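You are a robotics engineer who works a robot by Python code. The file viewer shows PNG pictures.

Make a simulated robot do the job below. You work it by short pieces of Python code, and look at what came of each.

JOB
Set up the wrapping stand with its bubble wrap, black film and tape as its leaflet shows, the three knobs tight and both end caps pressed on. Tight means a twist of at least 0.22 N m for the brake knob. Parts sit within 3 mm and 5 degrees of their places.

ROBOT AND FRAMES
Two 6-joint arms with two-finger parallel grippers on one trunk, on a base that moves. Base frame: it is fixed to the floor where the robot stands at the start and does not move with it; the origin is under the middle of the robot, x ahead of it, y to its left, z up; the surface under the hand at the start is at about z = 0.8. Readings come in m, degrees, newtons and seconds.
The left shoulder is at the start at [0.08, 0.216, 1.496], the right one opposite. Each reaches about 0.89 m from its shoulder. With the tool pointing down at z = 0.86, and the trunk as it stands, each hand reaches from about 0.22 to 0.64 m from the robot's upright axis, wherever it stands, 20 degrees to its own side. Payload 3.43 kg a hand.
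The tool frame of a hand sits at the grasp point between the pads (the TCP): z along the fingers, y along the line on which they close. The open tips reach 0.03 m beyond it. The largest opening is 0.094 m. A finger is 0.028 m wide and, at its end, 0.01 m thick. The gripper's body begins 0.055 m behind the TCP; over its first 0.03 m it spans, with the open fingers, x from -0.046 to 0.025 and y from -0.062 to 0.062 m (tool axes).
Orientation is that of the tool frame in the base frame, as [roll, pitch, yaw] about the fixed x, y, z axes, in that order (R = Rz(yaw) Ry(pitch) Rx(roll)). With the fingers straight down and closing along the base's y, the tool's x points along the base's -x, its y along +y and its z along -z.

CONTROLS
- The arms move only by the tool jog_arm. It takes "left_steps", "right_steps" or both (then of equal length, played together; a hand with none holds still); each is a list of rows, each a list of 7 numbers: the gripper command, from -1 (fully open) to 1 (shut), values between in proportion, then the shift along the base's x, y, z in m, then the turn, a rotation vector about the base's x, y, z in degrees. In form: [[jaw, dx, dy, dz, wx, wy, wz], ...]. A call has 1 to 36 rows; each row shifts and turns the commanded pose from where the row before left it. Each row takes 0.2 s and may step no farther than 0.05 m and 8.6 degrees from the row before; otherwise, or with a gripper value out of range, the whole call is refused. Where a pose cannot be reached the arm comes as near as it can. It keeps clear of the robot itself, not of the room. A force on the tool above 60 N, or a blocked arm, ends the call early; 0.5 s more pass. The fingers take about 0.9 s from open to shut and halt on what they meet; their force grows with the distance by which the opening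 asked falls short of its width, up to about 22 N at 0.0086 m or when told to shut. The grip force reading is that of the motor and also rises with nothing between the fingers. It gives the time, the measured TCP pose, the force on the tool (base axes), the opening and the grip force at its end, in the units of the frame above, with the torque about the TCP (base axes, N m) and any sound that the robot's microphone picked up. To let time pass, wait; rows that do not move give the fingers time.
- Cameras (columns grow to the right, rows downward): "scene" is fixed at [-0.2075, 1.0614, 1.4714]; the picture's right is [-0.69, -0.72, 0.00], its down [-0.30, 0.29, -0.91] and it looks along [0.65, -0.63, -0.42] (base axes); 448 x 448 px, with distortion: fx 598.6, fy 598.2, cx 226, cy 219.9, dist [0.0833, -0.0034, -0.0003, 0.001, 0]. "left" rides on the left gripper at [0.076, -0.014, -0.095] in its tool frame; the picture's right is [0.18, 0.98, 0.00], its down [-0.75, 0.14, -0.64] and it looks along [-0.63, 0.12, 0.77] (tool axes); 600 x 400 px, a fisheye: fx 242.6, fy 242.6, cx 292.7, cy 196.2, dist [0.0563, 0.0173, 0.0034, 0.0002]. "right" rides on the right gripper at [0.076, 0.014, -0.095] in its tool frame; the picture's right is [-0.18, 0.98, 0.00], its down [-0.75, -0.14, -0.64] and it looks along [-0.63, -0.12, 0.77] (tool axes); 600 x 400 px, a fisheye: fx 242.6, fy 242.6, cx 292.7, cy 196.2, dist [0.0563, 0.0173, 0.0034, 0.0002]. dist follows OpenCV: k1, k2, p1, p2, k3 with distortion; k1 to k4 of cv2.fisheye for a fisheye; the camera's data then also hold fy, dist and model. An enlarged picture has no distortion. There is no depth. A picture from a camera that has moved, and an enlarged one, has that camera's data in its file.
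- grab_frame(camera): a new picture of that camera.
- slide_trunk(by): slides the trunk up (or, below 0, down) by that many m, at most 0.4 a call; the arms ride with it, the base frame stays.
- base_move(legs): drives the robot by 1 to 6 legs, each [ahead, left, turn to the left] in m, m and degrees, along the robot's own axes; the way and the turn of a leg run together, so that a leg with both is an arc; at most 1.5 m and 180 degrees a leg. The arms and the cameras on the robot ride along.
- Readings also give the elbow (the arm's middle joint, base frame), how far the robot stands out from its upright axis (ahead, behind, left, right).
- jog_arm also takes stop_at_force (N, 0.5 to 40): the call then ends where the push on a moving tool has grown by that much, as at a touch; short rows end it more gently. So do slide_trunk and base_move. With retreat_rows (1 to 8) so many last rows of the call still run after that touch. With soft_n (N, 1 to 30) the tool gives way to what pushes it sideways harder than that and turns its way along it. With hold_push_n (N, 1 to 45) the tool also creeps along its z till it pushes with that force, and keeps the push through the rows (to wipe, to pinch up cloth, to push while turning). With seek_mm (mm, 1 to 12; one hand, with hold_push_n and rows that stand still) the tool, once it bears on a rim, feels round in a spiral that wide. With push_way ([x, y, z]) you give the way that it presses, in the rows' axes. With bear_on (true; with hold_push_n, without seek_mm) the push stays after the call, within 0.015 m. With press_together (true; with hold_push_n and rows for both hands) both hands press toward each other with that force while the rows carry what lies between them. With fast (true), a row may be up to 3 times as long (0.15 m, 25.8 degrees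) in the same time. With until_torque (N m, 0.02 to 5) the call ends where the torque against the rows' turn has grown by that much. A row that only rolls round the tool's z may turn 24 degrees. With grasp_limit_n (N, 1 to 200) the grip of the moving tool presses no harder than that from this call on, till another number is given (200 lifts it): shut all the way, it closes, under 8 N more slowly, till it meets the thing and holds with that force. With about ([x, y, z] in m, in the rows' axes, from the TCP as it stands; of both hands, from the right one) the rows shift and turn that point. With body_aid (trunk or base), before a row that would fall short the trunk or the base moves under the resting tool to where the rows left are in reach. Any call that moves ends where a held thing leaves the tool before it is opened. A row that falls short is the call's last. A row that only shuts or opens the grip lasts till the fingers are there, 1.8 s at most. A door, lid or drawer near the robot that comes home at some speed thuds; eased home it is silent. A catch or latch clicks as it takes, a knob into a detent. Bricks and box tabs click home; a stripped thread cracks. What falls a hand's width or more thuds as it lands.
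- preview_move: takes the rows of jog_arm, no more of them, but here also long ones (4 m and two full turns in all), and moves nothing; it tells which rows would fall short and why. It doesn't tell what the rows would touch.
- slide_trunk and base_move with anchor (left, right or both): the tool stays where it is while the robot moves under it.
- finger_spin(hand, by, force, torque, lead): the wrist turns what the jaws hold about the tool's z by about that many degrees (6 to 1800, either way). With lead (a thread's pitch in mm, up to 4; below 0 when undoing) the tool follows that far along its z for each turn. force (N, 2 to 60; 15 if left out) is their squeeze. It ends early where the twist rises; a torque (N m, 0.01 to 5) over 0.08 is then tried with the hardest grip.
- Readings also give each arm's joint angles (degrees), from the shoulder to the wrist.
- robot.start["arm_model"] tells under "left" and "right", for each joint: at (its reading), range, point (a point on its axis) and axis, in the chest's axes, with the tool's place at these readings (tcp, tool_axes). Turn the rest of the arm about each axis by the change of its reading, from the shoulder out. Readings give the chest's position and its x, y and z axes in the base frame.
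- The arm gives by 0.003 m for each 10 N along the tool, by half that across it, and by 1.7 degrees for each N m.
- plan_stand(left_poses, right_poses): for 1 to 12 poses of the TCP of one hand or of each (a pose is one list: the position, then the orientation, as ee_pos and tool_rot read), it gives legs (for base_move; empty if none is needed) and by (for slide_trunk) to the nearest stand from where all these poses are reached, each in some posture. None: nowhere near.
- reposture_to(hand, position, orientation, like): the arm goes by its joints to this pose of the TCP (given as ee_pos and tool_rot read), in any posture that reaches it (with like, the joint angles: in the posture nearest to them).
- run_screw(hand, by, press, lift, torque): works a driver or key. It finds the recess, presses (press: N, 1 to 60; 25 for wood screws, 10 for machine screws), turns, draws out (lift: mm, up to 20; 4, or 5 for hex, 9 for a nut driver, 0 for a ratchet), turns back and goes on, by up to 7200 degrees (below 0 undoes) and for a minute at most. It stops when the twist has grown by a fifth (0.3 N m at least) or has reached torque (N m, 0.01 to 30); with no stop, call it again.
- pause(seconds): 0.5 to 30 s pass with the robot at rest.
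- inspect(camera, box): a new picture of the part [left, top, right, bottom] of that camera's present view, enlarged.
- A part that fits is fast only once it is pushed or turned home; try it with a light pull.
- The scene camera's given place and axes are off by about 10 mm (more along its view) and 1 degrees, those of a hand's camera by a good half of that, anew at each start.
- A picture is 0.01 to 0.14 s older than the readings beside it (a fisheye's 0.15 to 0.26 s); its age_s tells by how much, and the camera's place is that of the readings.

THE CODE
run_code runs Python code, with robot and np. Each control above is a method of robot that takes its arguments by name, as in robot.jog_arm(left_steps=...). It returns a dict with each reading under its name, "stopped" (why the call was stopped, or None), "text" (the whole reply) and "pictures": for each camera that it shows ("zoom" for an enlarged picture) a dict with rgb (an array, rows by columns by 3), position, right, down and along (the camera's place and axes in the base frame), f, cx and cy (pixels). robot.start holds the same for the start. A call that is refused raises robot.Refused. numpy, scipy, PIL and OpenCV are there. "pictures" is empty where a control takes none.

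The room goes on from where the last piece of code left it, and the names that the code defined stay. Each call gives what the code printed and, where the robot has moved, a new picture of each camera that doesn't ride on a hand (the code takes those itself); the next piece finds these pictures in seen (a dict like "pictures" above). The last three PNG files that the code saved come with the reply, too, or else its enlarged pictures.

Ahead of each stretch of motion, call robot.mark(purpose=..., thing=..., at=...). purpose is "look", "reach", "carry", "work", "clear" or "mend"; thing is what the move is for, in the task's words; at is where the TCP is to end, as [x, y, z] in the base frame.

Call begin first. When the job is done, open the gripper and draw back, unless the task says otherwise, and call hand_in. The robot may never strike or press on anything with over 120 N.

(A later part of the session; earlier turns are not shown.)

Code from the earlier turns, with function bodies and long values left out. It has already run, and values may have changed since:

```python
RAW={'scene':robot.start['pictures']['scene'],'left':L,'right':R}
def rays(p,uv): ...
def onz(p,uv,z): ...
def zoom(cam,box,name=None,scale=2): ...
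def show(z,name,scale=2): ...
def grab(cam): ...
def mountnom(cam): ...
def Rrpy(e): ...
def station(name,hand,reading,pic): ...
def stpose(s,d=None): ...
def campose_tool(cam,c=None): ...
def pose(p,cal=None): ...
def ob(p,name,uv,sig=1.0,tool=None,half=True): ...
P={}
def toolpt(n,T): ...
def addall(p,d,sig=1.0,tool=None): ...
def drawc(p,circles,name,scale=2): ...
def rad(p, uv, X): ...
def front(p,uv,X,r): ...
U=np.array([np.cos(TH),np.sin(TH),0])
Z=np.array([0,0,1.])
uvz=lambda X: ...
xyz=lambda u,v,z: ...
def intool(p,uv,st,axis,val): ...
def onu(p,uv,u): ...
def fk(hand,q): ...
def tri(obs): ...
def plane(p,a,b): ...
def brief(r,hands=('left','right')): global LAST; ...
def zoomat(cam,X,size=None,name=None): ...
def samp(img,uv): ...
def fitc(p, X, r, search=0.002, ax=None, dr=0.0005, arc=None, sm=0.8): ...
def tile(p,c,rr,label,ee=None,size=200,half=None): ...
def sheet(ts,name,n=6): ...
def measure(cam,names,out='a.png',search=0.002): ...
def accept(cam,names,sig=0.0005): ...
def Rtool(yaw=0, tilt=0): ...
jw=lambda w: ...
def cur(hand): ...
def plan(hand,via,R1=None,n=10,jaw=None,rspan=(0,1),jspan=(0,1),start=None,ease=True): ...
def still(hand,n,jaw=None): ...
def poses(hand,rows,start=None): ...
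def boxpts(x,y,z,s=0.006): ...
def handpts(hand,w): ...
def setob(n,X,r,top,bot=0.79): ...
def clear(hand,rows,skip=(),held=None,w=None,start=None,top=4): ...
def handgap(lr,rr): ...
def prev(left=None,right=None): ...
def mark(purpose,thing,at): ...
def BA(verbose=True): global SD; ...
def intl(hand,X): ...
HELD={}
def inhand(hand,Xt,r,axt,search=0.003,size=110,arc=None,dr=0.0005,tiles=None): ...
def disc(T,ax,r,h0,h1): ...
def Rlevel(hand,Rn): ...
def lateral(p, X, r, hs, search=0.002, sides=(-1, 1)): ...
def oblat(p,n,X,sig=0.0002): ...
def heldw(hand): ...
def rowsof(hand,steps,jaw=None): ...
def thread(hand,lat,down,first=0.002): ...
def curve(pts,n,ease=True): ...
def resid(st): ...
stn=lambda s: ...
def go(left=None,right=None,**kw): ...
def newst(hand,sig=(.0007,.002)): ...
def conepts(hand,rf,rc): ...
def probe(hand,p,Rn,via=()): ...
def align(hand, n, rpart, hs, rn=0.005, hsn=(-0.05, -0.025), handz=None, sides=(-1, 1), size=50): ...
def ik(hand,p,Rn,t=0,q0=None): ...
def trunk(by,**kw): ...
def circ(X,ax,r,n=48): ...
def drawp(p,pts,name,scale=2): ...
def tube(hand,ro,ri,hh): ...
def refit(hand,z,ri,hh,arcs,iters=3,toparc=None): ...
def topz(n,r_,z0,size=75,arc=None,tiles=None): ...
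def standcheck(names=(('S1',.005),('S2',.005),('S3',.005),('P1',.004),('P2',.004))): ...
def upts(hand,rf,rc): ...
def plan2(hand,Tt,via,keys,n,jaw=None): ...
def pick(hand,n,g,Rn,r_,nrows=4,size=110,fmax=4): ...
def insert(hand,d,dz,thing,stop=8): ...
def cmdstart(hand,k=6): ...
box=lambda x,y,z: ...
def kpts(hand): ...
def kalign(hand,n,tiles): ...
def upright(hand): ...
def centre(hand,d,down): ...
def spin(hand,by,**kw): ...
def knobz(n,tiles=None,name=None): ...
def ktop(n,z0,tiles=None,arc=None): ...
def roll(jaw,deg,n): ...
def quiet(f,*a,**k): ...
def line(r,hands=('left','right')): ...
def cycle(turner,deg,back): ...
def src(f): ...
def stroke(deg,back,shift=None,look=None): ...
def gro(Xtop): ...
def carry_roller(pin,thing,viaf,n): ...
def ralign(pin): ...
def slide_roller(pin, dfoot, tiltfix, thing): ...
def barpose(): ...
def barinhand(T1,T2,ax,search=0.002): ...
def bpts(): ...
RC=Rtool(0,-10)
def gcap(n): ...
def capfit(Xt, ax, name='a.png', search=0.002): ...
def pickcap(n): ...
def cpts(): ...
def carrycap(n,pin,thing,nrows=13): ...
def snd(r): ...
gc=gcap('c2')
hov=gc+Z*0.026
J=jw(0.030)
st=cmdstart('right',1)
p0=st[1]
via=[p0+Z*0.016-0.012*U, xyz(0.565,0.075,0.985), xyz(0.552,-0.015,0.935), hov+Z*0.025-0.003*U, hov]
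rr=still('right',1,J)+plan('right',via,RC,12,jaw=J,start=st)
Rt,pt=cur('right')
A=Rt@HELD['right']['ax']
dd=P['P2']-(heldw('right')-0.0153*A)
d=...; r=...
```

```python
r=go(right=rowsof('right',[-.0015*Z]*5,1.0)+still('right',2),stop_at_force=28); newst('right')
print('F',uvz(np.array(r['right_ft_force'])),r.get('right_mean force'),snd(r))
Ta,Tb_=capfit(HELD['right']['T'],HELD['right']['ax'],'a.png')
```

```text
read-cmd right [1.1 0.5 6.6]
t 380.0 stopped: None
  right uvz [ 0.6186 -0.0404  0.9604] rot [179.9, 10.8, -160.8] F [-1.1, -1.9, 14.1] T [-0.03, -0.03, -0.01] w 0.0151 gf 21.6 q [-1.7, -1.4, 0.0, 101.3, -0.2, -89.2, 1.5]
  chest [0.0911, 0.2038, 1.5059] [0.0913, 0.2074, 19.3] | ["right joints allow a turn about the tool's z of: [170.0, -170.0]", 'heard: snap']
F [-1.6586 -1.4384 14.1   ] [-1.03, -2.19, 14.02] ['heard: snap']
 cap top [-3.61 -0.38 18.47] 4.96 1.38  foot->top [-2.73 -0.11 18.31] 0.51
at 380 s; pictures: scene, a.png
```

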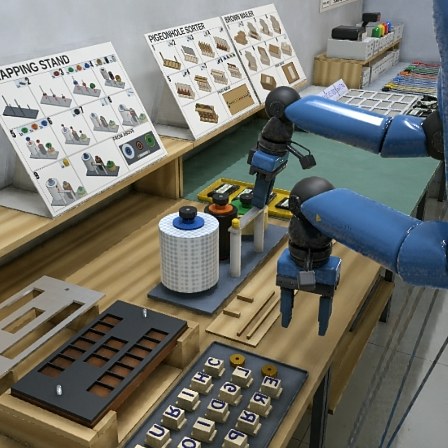

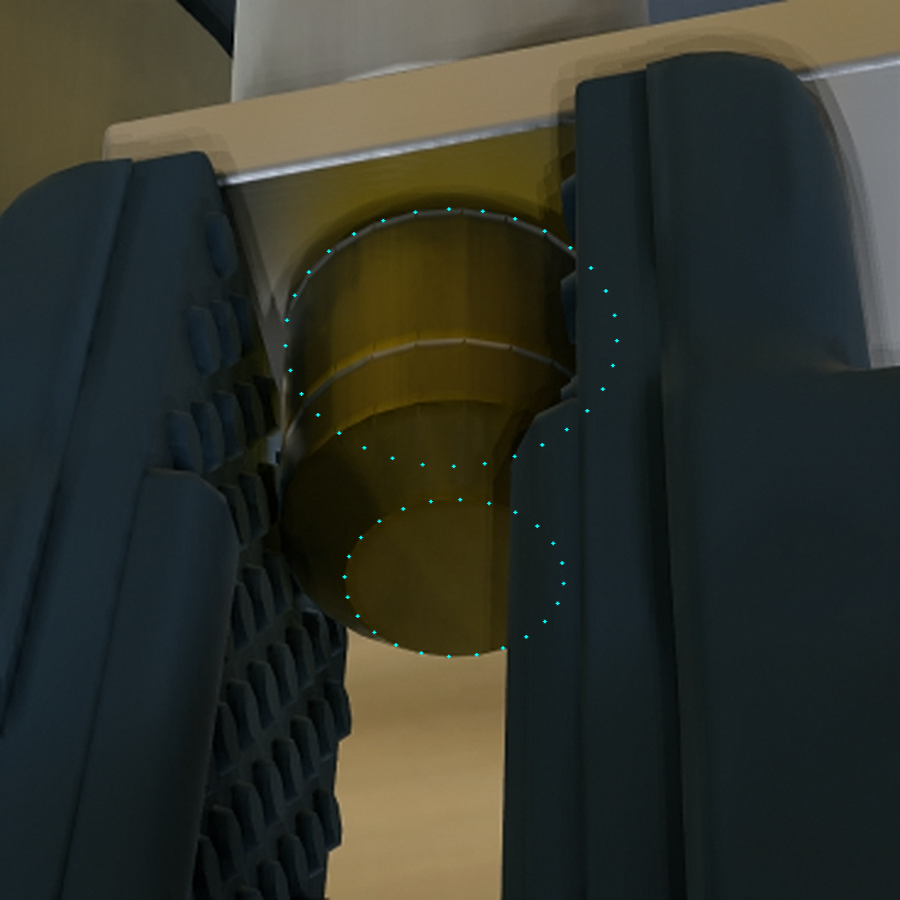

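```python
r=go(right=rowsof('right',[.003*Z,.003*Z,.0013*Z],1.0)+still('right',2),stop_at_force=25)
print('pull',r.get('right_mean force'),snd(r))
if r['right_mean force'][2]<-0.8:
    setob('CP2',P['P2'],.008,.9447,.928)
    st=cmdstart('right',1); p0=st[1]; end=xyz(0.50,-0.08,1.0)
    J=jw(0.034)
    rr=still('right',1,J)+plan('right',[p0+Z*0.018-0.015*U,xyz(0.55,-0.055,1.0),end],RC,9,jaw=(J,-1.0),jspan=(0.45,1),start=st)
    d=clear('right',rr[2:],top=5,start=(st[0],p0+np.array(rr[1][1:4])))
    if d>0.004 and prev(right=rr):
        mark('clear','second yellow end cap',end)
        r=go(right=rr[:1])
        if r['right_grip_width']>0.03:
            r=go(right=rr[1:]+still('right',2,-1.0)); newst('right'); print(snd(r))
            show(RAW['right'],'a.png',2); zoomat('scene',P['S2']-0.05*Z-0.02*U,150,'b.png')
            zoom('scene',[20,130,170,220],'c.png',2)
```

```text
read-cmd right [ 2.2 -1.1  0.8]
t 381.2 stopped: None
  right uvz [ 0.6198 -0.042   0.9619] rot [179.9, 10.3, -160.6] F [-0.8, 0.6, -1.8] T [-0.05, -0.05, -0.02] w 0.0151 gf 22.4 q [-1.6, -1.4, 0.0, 101.6, -0.3, -89.9, 1.5]
  chest [0.0928, 0.2041, 1.5061] [0.0914, 0.2075, 19.3] | ["right joints allow a turn about the tool's z of: [170.0, -170.0]"]
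pull [0.02, 0.0, -1.76] []
 clear right [('CP2', 7.6, 0), ('barup', 12.1, 0), ('P2', 12.5, 0), ('R2', 20.0, 0), ('F', 36.6, 0)] max step 0.023 0.1
 preview: every row is in reach
  read-cmd right [1.2 0.7 2.3]
t 382.0 stopped: None
  right uvz [ 0.6187 -0.0402  0.9634] rot [-179.9, 10.3, -161.2] F [-0.4, 0.0, 0.4] T [0.01, -0.04, 0.01] w 0.0342 gf 0.0 q [-1.9, -1.4, 0.0, 101.8, -0.4, -90.1, 2.2]
  chest [0.0918, 0.2038, 1.5058] [0.0913, 0.2075, 19.3] | ["right joints allow a turn about the tool's z of: [170.0, -170.0]"]
  read-cmd right [0.9 1.2 1.1]
t 384.3 stopped: None
  right uvz [ 0.4987 -0.0777  1.0003] rot [-180.0, 10.1, -161.7] F [-0.5, -0.5, 0.1] T [0.02, 0.0, -0.02] w 0.0938 gf 0.0 q [6.5, -19.7, 0.0, 125.3, 1.0, -95.6, -5.7]
  chest [0.0921, 0.2035, 1.5058] [0.0914, 0.2075, 19.3] | ["right joints allow a turn about the tool's z of: [170.0, -160.0]"]
[]
at 384 s; pictures: scene, a.png, b.png, c.png
```

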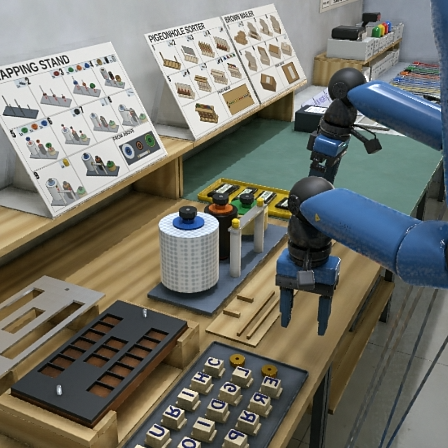

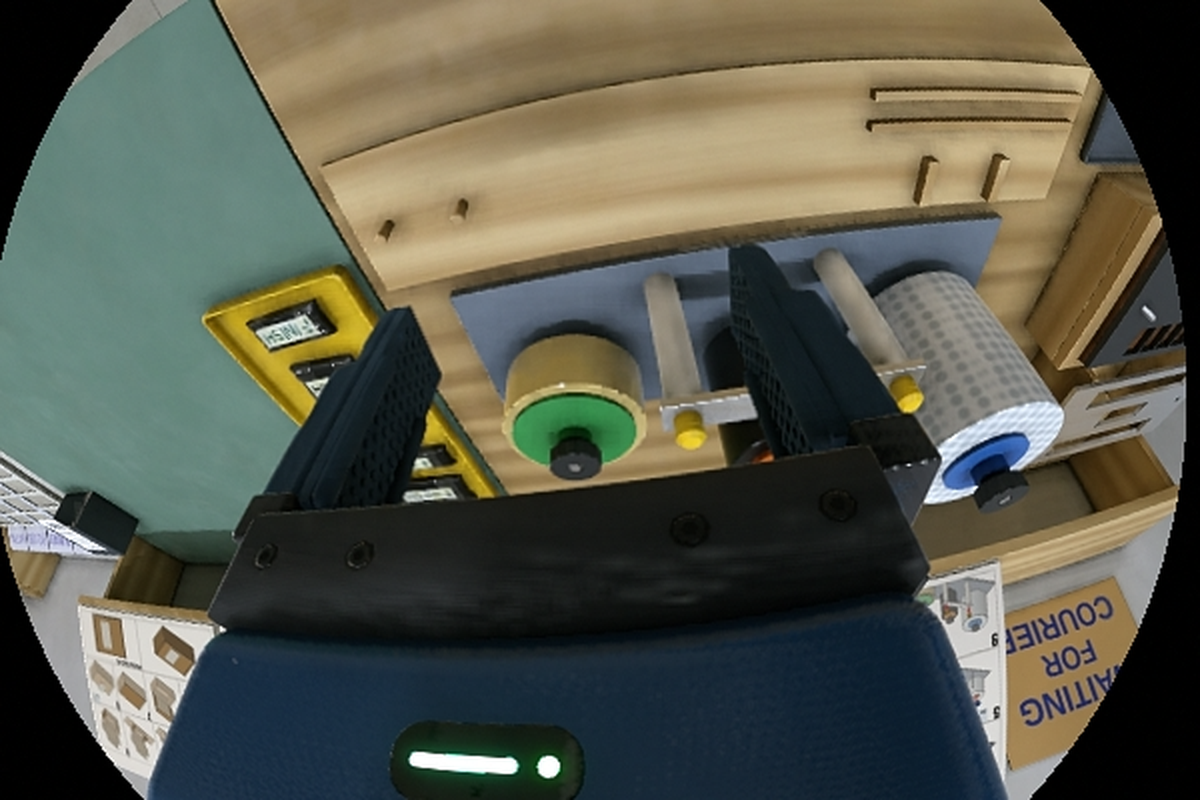

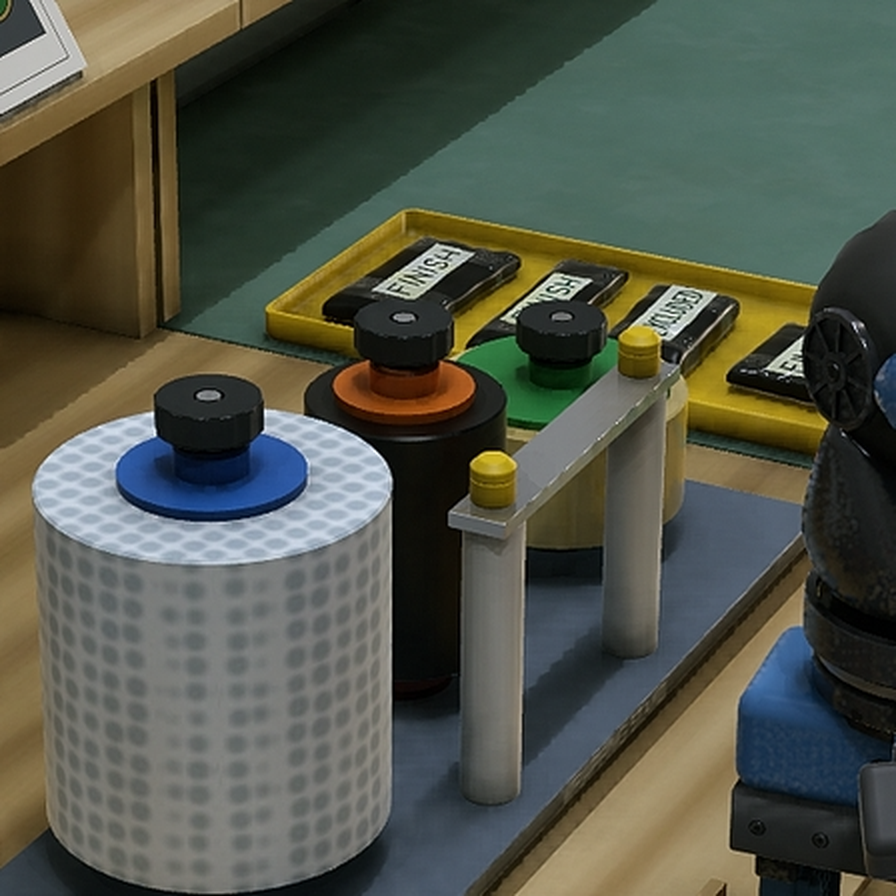

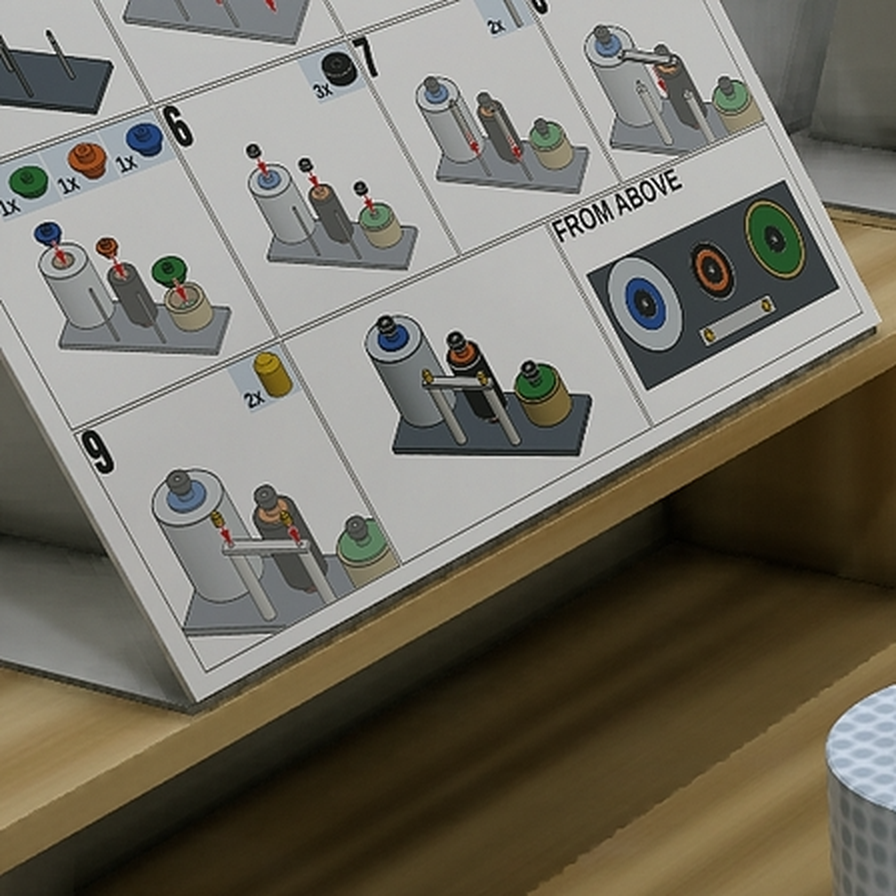

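```python
ts=[]
for n in('S1','S2','S3'): ktop(n,P[n][2],ts)
for n in('P1','P2'): topz(n,0.0049,0.9446,size=40,tiles=ts)
sheet(ts,'a.png')
for n in('P1','P2'):
    z=zoomat('scene',P[n]-0.06*Z,100)
    print(n,'roller off top/foot mm',[round(lateral(z,P[n],.011,np.linspace(a,b,12),0.002)[0]*1e3,2) for a,b in((-.04,-.028),(-.12,-.108))])
z=zoomat('scene',(P['P1']+P['P2'])/2,60)
cs=[circ(P[n]*[1,1,0]+Z*h_,Z,r_,20) for n in('P1','P2') for h_,r_ in((.9293,.008),(.9446,.0049))]
drawp(z,cs,'b.png')
z=zoomat('scene',P['S2']-0.06*Z,170)
drawp(z,[circ(P['S1']*[1,1,0]+Z*.955,Z,.06),circ(P['S2']*[1,1,0]+Z*.930,Z,.037),circ(P['S3']*[1,1,0]+Z*.878,Z,.052),np.array([P[k] for k in('plA','plB','plC','plD')])],'c.png')
```

```text
knob S1 top z 0.98534 over tip mm -0.09 lateral -0.01 q 0.7
 knob S2 top z 0.9603 over tip mm -0.16 lateral -0.05 q 0.55
 knob S3 top z 0.90874 over tip mm 0.36 lateral 0.04 q 0.95
 top P1 z 0.9448 lateral mm 0.0 r 5.32 q 0.56
 top P2 z 0.9444 lateral mm -0.21 r 5.52 q 0.73
P1 roller off top/foot mm [np.float64(0.56), np.float64(0.46)]
P2 roller off top/foot mm [np.float64(0.91), np.float64(0.52)]
at 384 s; pictures: a.png, b.png, c.png
```

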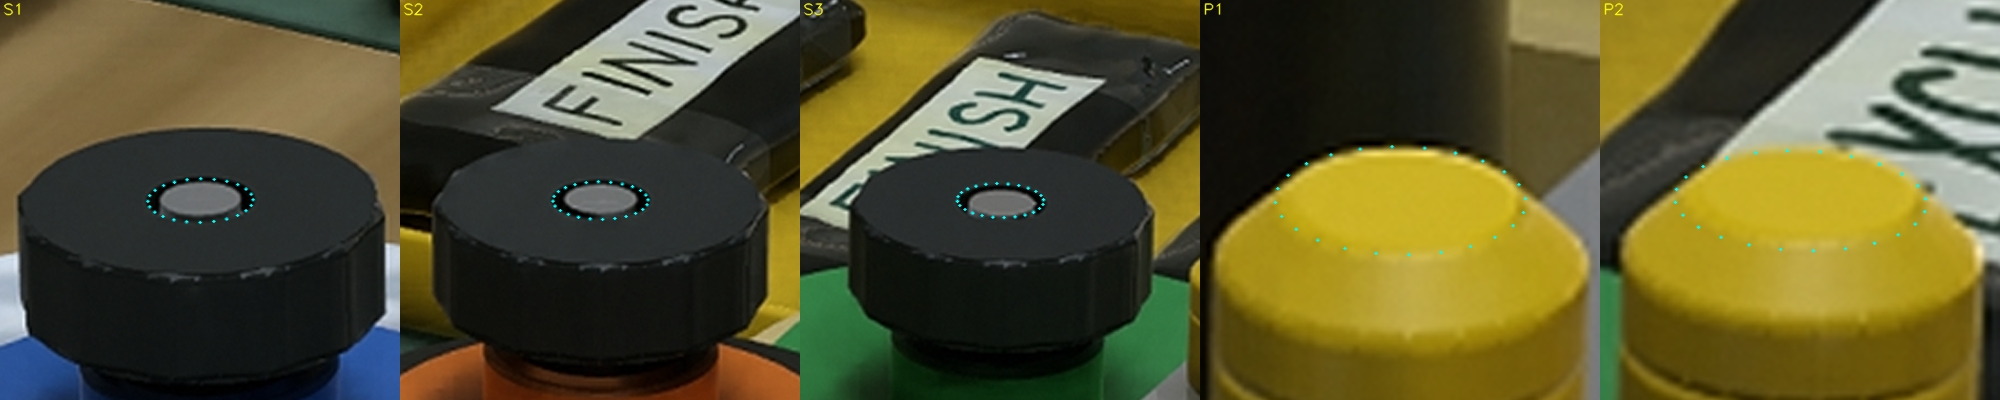

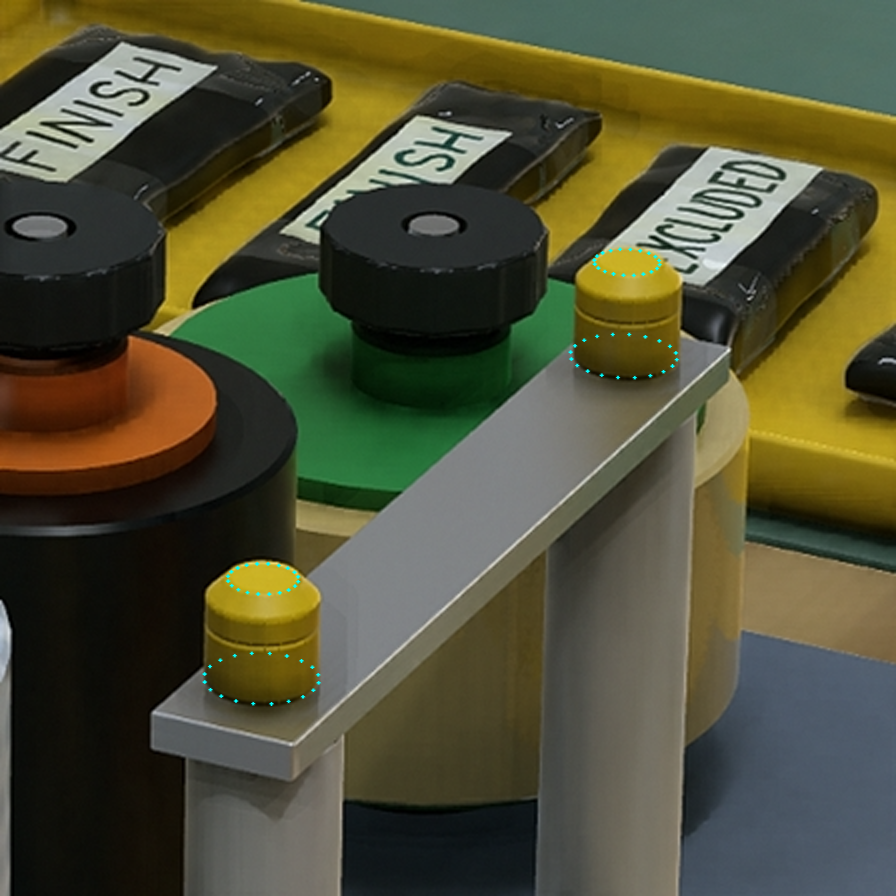

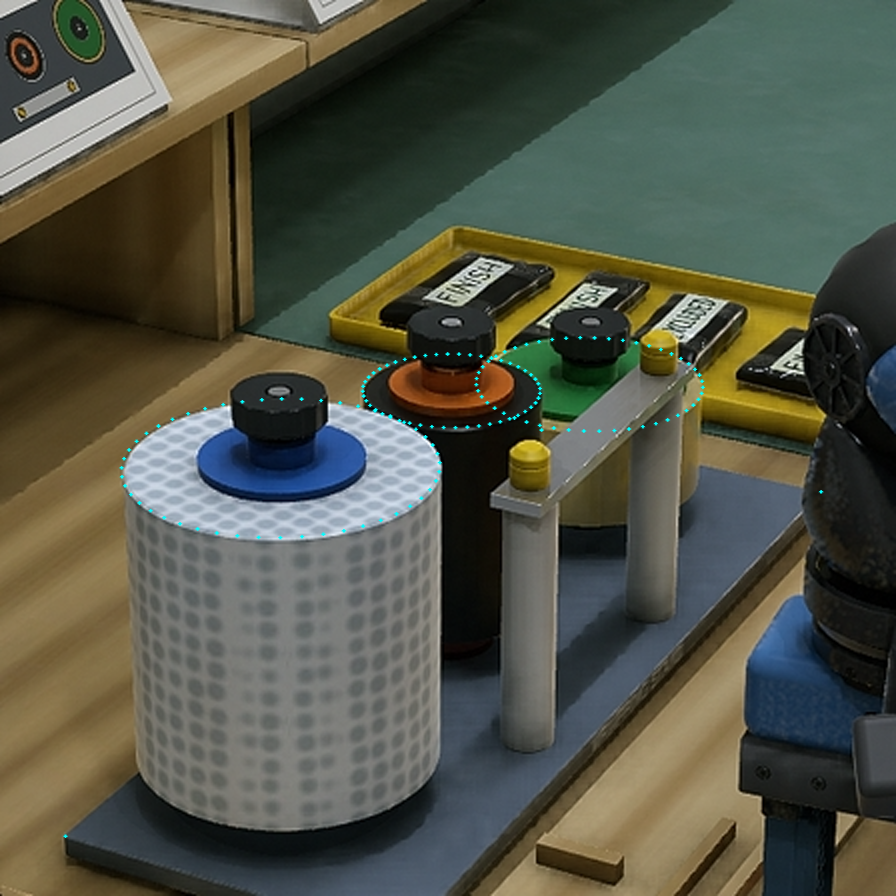

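Request:
hand_in()

```text
Handed in.
```

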